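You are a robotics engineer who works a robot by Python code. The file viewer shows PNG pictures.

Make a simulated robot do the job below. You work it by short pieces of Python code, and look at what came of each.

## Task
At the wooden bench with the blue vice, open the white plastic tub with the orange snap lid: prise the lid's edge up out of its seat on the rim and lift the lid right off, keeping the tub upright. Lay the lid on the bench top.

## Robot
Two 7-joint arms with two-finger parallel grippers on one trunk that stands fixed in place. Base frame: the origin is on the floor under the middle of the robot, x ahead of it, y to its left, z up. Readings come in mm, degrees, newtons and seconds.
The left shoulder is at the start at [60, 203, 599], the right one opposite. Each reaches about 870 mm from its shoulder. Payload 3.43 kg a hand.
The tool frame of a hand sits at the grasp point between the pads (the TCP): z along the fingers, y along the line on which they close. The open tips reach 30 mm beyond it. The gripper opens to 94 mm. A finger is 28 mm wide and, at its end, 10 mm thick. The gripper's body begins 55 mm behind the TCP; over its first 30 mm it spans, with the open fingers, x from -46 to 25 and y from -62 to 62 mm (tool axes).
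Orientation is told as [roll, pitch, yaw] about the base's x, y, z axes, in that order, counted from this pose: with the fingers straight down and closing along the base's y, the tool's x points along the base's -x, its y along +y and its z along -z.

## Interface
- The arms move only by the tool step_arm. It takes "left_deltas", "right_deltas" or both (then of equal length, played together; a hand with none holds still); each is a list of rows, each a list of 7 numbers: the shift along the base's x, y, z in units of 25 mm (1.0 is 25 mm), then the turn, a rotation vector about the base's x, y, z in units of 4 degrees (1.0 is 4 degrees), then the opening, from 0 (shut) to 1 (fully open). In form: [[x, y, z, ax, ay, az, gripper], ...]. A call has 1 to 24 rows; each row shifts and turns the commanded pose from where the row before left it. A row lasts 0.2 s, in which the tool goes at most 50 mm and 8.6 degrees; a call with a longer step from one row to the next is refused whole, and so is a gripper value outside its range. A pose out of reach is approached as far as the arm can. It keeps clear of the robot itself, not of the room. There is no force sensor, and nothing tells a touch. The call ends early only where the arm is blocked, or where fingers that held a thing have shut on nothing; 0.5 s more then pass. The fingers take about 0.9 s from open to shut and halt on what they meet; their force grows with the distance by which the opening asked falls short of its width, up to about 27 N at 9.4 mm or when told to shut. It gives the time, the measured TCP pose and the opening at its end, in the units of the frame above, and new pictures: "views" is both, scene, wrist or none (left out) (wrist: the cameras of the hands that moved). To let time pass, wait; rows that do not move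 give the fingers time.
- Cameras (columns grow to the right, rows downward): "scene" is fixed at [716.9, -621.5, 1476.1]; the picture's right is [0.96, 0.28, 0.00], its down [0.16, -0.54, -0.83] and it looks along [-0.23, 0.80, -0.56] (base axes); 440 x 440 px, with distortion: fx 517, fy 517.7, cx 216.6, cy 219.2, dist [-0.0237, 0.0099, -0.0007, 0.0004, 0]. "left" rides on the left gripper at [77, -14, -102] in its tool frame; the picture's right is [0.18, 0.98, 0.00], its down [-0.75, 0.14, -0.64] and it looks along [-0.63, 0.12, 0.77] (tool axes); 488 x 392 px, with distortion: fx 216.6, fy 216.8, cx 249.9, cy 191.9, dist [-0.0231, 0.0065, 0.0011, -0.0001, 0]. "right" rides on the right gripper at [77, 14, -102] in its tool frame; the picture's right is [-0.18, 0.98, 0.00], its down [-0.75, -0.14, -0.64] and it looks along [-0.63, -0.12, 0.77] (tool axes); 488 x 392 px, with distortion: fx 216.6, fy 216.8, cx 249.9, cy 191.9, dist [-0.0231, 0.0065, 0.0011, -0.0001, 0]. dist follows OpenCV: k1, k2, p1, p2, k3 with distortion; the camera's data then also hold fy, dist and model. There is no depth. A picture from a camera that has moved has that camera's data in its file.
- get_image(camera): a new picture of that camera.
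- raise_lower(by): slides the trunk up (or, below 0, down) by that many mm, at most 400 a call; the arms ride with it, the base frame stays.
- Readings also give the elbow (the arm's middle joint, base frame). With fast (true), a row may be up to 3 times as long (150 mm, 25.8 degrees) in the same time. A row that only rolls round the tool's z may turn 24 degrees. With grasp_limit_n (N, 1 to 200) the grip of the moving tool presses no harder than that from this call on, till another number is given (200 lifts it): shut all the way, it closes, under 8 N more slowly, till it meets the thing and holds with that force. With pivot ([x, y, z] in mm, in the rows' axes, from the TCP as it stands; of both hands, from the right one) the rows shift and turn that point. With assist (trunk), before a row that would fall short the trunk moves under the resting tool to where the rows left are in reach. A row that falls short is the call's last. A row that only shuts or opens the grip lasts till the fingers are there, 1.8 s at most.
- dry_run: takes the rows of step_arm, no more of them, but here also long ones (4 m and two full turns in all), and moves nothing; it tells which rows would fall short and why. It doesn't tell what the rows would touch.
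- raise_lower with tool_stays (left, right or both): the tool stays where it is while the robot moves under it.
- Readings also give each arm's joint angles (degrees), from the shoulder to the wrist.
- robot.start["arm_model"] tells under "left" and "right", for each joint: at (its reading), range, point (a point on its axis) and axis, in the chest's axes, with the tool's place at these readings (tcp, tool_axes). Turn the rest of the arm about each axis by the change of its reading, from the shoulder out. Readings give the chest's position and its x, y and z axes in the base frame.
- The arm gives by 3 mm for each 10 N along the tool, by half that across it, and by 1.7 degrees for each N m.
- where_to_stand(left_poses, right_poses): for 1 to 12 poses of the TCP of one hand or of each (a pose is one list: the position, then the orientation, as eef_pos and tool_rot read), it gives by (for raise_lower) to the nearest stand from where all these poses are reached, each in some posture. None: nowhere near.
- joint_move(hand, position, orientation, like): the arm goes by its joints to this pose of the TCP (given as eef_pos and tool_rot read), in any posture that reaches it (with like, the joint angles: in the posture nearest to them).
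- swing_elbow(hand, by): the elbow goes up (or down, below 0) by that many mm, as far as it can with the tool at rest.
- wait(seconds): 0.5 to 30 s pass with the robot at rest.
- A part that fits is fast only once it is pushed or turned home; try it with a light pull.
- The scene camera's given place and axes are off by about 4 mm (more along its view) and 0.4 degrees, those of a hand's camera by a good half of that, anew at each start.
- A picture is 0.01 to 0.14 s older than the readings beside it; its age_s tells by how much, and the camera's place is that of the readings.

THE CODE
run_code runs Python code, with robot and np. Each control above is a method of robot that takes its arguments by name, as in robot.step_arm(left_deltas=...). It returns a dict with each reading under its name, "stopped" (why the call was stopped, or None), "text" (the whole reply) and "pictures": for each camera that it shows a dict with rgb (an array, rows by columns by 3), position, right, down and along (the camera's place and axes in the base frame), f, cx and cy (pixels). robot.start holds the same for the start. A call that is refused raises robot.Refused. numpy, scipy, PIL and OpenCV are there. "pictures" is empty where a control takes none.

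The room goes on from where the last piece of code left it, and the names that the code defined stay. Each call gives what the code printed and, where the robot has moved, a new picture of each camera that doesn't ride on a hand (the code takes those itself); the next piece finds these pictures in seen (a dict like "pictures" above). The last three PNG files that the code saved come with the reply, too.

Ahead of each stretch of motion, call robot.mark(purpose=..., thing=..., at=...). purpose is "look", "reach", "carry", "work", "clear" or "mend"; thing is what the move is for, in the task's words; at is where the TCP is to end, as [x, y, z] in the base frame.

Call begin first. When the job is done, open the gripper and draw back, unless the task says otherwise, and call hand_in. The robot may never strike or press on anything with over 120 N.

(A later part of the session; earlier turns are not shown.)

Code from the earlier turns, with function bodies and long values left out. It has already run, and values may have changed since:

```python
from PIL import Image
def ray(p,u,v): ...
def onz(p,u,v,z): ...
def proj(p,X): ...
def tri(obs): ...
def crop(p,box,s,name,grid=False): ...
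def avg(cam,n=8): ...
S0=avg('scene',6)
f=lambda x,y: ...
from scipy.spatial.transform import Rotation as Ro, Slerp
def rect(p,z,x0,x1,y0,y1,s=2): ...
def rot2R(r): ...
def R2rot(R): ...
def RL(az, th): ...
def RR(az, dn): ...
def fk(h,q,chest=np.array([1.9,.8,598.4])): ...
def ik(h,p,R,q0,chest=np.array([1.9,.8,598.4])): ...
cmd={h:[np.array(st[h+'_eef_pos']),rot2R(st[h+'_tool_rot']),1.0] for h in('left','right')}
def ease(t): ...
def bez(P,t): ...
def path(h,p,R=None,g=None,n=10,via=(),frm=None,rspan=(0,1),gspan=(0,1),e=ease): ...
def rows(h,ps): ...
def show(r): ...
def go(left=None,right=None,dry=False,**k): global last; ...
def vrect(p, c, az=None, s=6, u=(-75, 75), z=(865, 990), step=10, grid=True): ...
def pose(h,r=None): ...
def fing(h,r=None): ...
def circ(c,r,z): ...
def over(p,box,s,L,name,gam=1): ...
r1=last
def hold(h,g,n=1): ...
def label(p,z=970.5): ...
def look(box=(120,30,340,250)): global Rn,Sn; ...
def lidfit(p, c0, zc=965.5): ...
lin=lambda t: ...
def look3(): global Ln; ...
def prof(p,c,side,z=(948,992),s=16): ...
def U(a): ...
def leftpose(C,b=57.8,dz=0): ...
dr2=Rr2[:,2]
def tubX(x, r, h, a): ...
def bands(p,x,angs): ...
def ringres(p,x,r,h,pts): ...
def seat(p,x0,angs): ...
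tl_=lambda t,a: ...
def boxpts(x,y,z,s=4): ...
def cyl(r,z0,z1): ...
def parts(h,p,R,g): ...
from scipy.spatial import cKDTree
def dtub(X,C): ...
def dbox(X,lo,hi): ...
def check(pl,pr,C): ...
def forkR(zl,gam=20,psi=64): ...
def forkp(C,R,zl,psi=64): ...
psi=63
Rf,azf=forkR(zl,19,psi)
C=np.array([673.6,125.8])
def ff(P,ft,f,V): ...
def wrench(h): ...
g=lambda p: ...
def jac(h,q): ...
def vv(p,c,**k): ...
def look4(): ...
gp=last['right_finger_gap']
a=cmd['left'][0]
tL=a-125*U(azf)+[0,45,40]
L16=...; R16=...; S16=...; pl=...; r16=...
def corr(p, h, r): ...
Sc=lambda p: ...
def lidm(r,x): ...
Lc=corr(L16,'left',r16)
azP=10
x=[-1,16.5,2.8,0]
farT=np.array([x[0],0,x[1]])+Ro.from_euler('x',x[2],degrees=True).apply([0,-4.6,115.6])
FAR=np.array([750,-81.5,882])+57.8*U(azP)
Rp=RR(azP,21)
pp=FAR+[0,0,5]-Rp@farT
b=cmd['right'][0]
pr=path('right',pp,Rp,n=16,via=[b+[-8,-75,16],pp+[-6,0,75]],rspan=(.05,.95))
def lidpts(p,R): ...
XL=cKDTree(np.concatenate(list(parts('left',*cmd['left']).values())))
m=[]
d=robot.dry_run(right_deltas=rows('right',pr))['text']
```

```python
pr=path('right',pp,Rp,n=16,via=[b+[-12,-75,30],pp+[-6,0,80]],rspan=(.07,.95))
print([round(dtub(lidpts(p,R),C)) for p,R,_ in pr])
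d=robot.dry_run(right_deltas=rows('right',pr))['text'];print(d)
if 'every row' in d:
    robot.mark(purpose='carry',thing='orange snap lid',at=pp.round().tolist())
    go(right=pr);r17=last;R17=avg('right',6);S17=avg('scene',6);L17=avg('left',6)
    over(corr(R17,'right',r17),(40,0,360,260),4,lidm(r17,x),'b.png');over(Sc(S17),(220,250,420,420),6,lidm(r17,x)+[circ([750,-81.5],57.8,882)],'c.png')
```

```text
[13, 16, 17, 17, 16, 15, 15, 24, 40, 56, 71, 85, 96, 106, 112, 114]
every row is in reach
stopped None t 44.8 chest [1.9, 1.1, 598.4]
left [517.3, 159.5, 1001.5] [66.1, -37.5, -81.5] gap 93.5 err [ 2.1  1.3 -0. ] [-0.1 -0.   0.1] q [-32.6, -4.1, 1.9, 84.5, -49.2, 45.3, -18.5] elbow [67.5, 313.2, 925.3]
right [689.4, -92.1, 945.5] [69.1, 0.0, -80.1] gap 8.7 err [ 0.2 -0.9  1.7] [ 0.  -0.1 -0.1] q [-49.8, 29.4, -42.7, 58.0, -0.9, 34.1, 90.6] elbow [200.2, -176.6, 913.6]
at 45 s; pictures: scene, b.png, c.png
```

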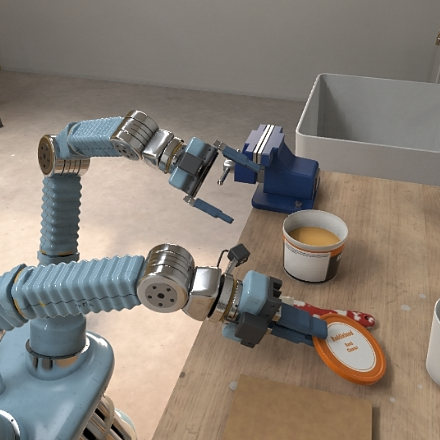

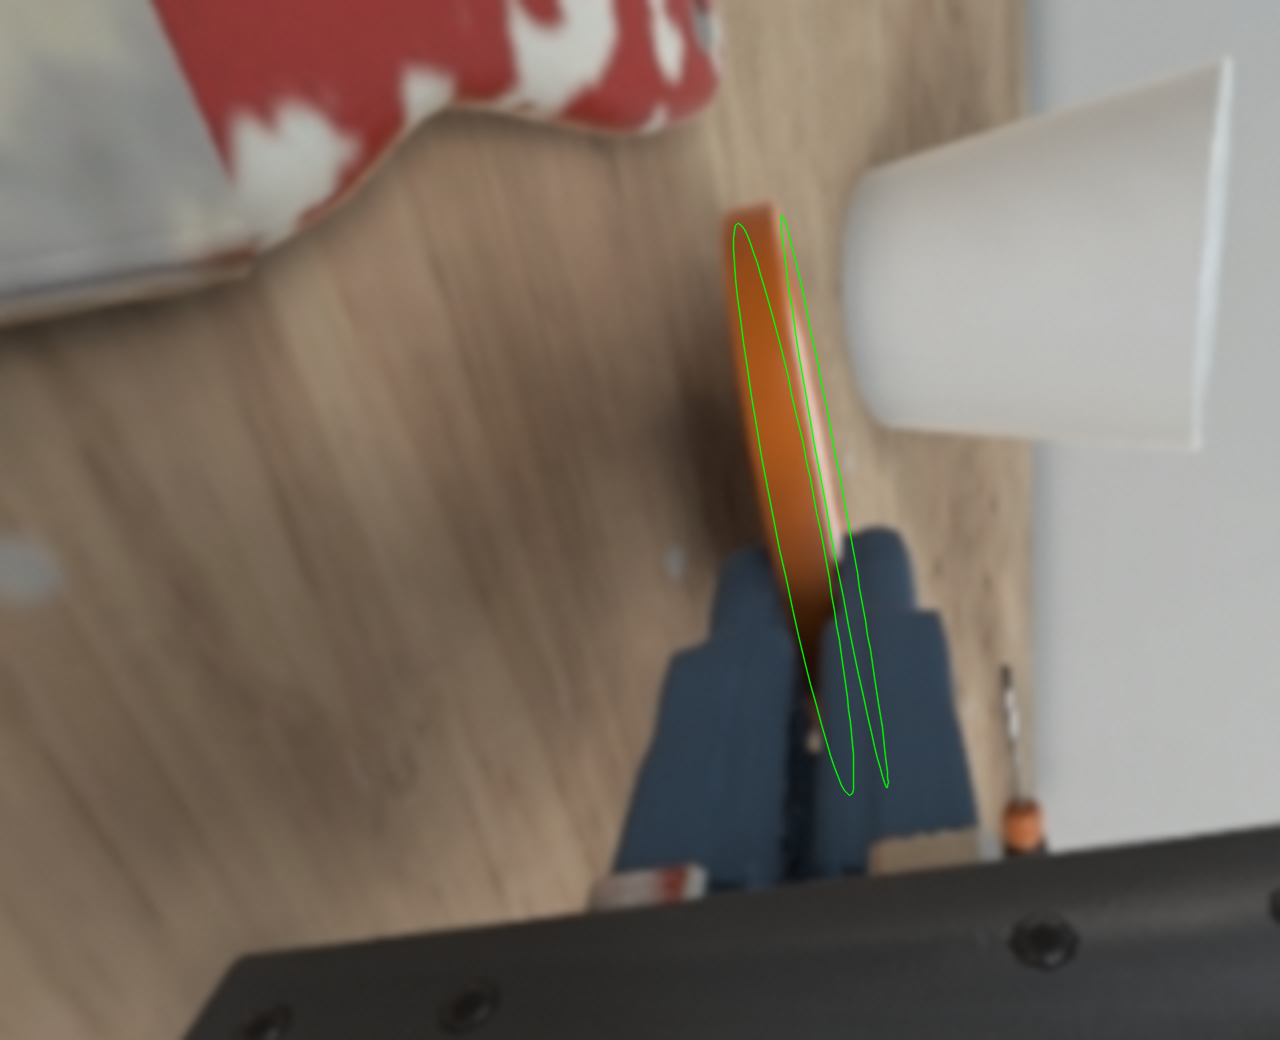

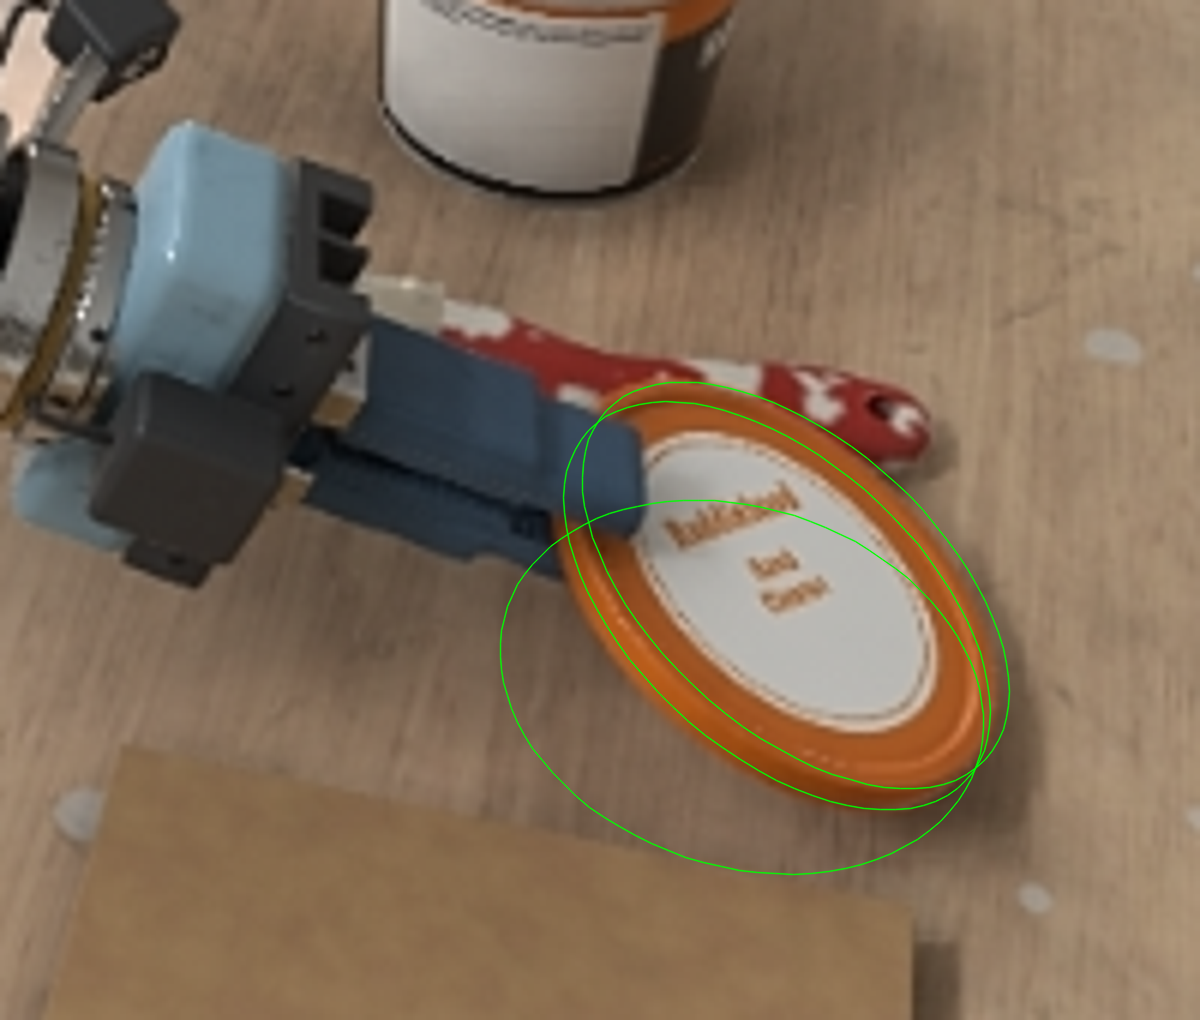

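```python
o=np.array([.2,-.6,1.2]);FAR2=FAR+[0,-1,0]
def layp(al,pit,gap):
    R=RR(azP,pit);E=FAR2-115.6*np.cos(np.radians(al))*U(azP)+[0,0,115.6*np.sin(np.radians(al))]
    return [E-R@[-1,-gap/2,16.5]-o,R,gap/94]
q=layp(23.8,21,9.2);pr=path('right',q[0],n=2,e=lin)
for al,pit,gap in[(23.2,21,16),(21.5,22,22),(19,24,27),(16.5,26,28),(14,28,28),(12,30,28),(10.3,31.7,28),(9.2,33,28)]:pr.append(layp(al,pit,gap))
p,R,gg=pr[-1];print(p,(p+o+R@[0,-24,30]))
d=robot.dry_run(right_deltas=rows('right',pr))['text'];print(d)
if 'every row' in d:
    robot.mark(purpose='carry',thing='orange snap lid',at=p.round().tolist())
    go(right=pr)
    robot.mark(purpose='clear',thing='orange snap lid',at=(p-28*U(azP)).round().tolist())
    go(right=path('right',p-28*U(azP)+[0,0,1],n=5))
    r18=last;R18=avg('right',6);S18=avg('scene',6)
    over(R18,(40,0,360,260),4,[],'b.png');over(Sc(S18),(220,250,420,420),6,[],'c.png')
```

```text
[688.0501932  -91.77273038 920.01019733] [700.15531766 -90.27353573 884.74293265]
every row is in reach
stopped None t 47.2 chest [2.0, 1.1, 598.4]
left [517.2, 159.5, 1001.5] [66.1, -37.5, -81.5] gap 93.5 err [ 2.   1.3 -0. ] [-0.1 -0.   0.1] q [-32.6, -4.1, 1.9, 84.5, -49.2, 45.3, -18.5] elbow [67.5, 313.2, 925.3]
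right [686.4, -91.0, 920.3] [57.2, 0.2, -80.0] gap 27.3 err [-1.7  0.8  0.3] [ 0.2 -0.2 -0. ] q [-44.2, 34.2, -40.0, 47.0, 2.3, 51.5, 89.1] elbow [229.6, -170.8, 898.4]
stopped None t 48.5 chest [1.9, 1.1, 598.4]
left [517.2, 159.5, 1001.5] [66.1, -37.5, -81.5] gap 93.5 err [ 2.   1.3 -0. ] [-0.1 -0.   0.1] q [-32.6, -4.1, 1.9, 84.5, -49.2, 45.3, -18.5] elbow [67.5, 313.2, 925.3]
right [658.8, -95.3, 922.3] [57.2, 0.0, -80.0] gap 27.2 err [-1.7  1.3  1.3] [ 0.  -0.2  0. ] q [-50.6, 28.4, -42.6, 56.8, -1.8, 48.1, 90.9] elbow [196.6, -179.0, 914.8]
at 48 s; pictures: scene, b.png, c.png
```

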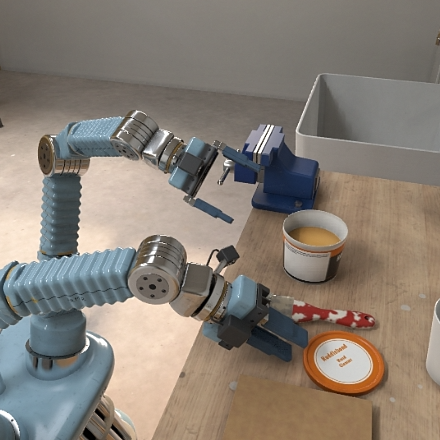

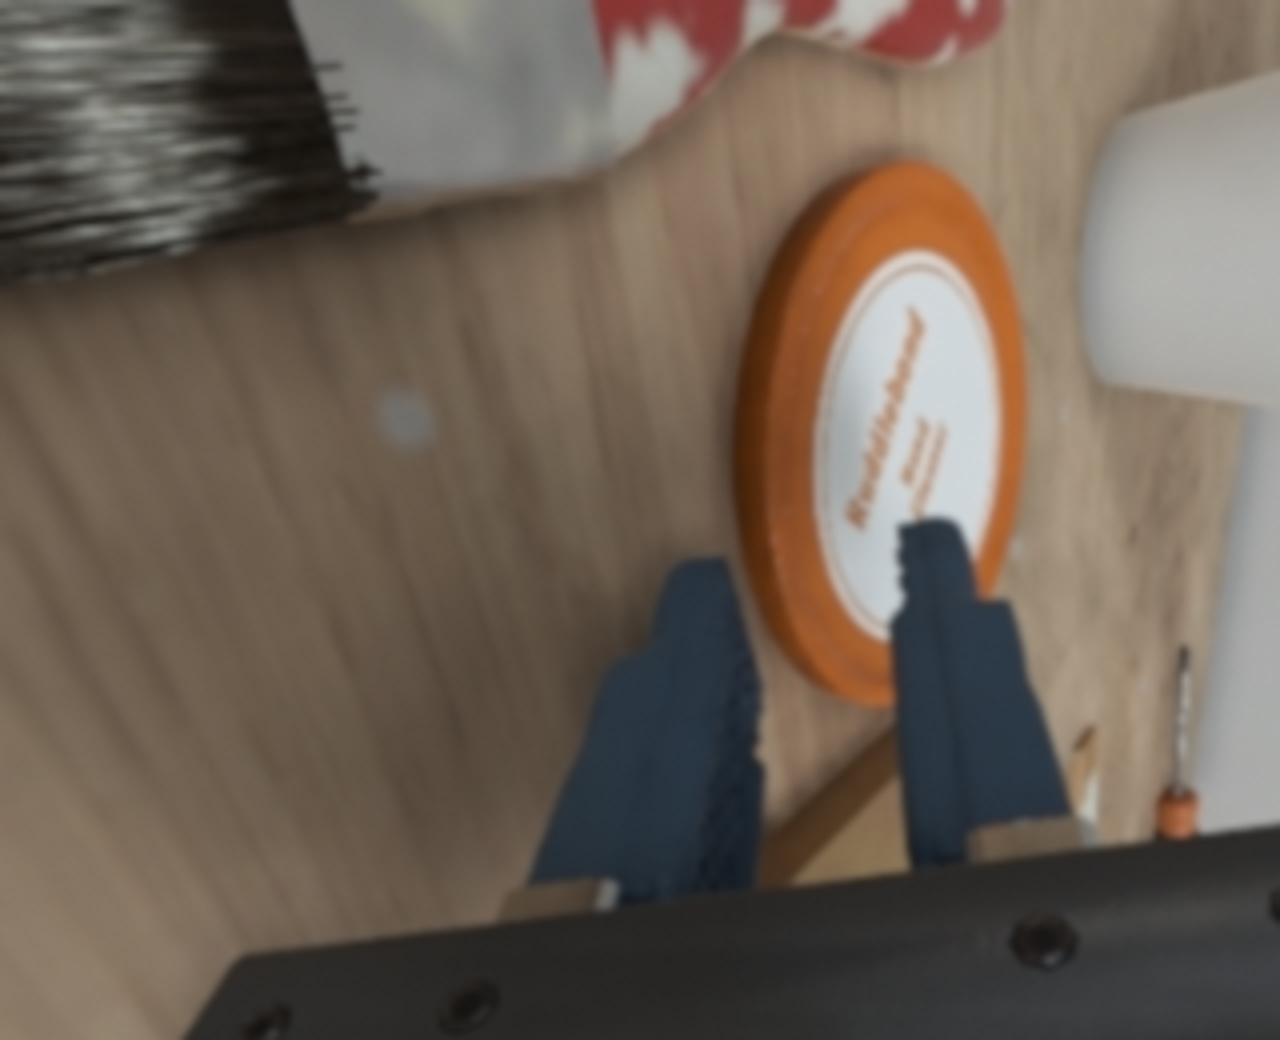

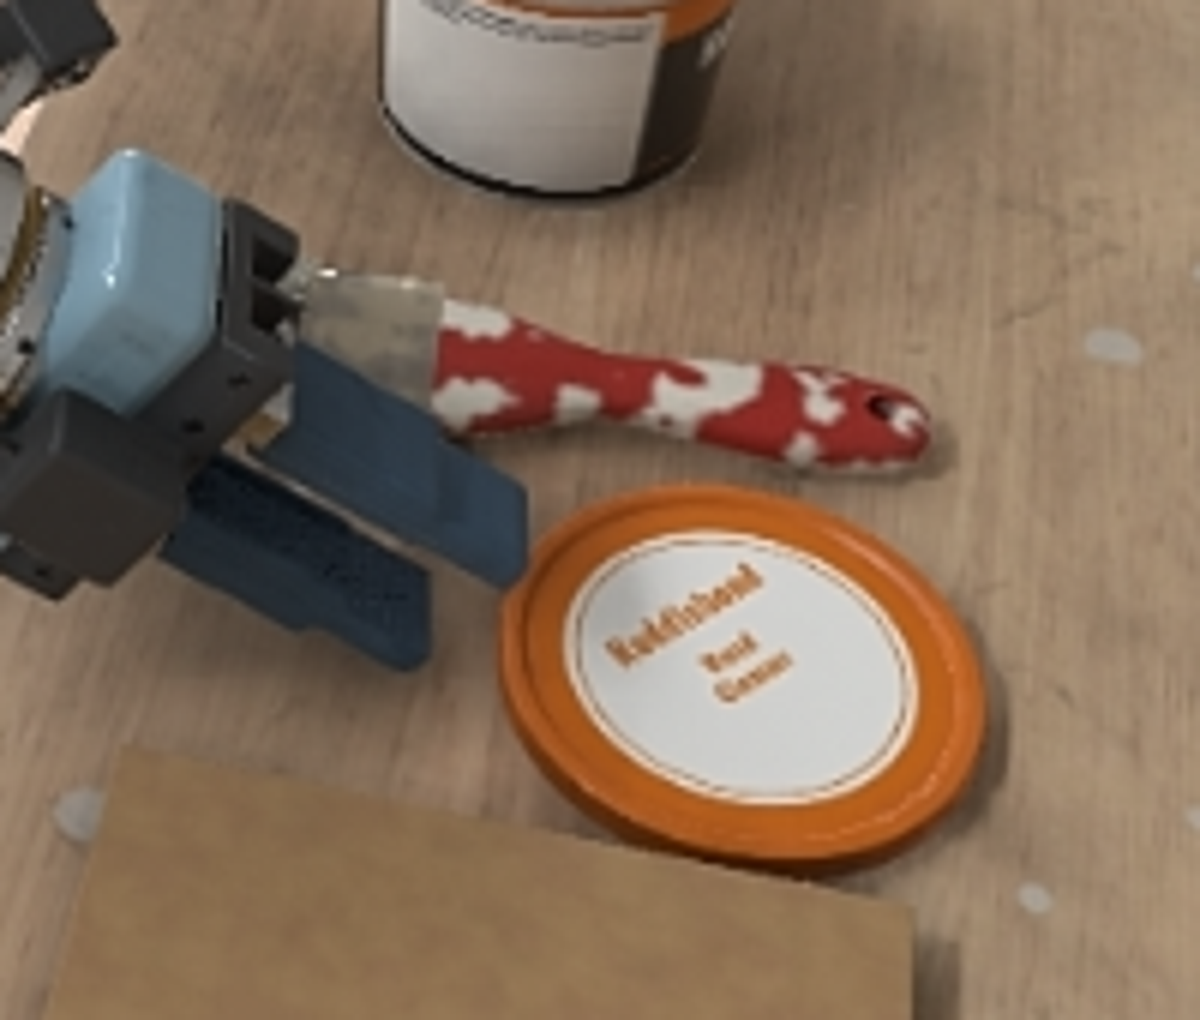

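```python
b=cmd['right'][0];t=np.array([535,-125,1000.])
pr=path('right',t,g=1,n=9,via=[b+[-40,-7,55]],gspan=(.25,.9))
d=robot.dry_run(right_deltas=rows('right',pr))['text'];print(d)
if 'every row' in d:
    robot.mark(purpose='clear',thing='orange snap lid',at=t.tolist())
    go(right=pr)
S19=avg('scene',6)
Image.fromarray(np.hstack([np.array(crop(s,(200,100,440,440),3,'a.png')) for s in (S0,S19)])).save('a.png')
```

```text
every row is in reach
stopped None t 50.6 chest [1.6, 0.9, 598.4]
left [517.3, 159.3, 1001.5] [66.1, -37.5, -81.5] gap 93.5 err [ 2.1  1.1 -0. ] [-0.1 -0.   0.1] q [-32.6, -4.1, 1.9, 84.5, -49.2, 45.3, -18.6] elbow [67.5, 313.2, 925.3]
right [533.5, -126.5, 1000.4] [57.1, -0.1, -79.9] gap 93.9 err [-1.5 -1.5  0.4] [-0.1 -0.1  0.1] q [-73.6, 10.9, -48.3, 64.1, -21.5, 60.6, 101.0] elbow [109.6, -242.5, 937.8]
at 51 s; pictures: scene, a.png
```

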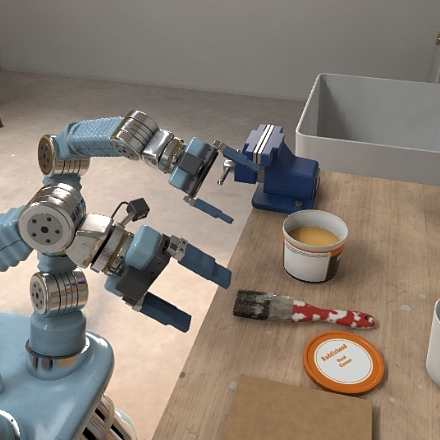

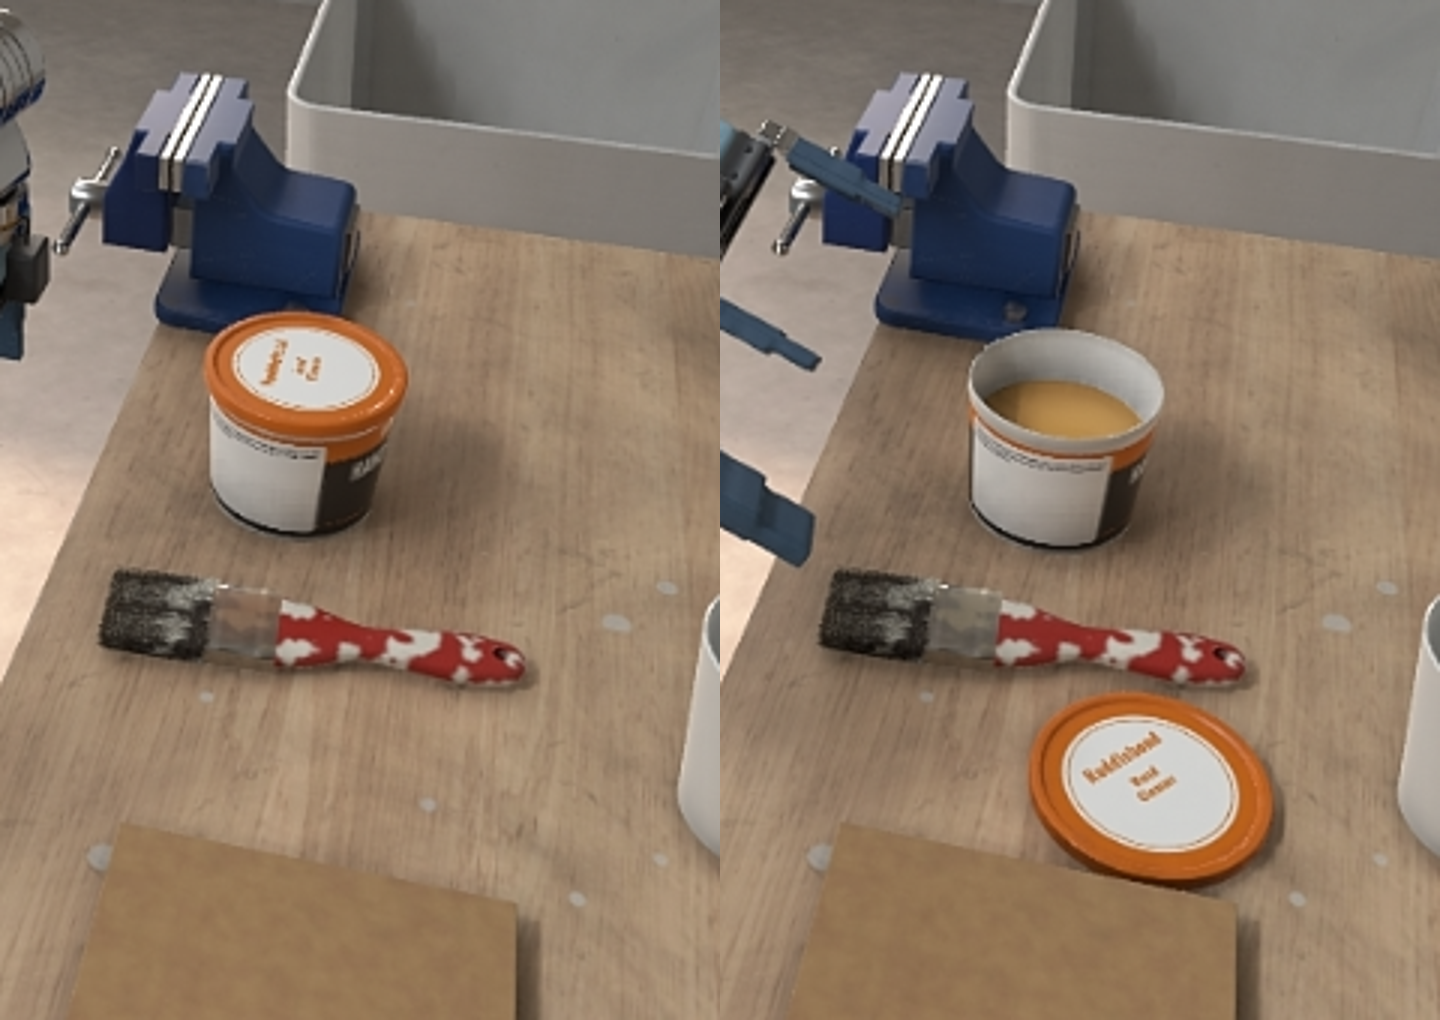

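Request:
hand_in()

```text
Handed in.
```

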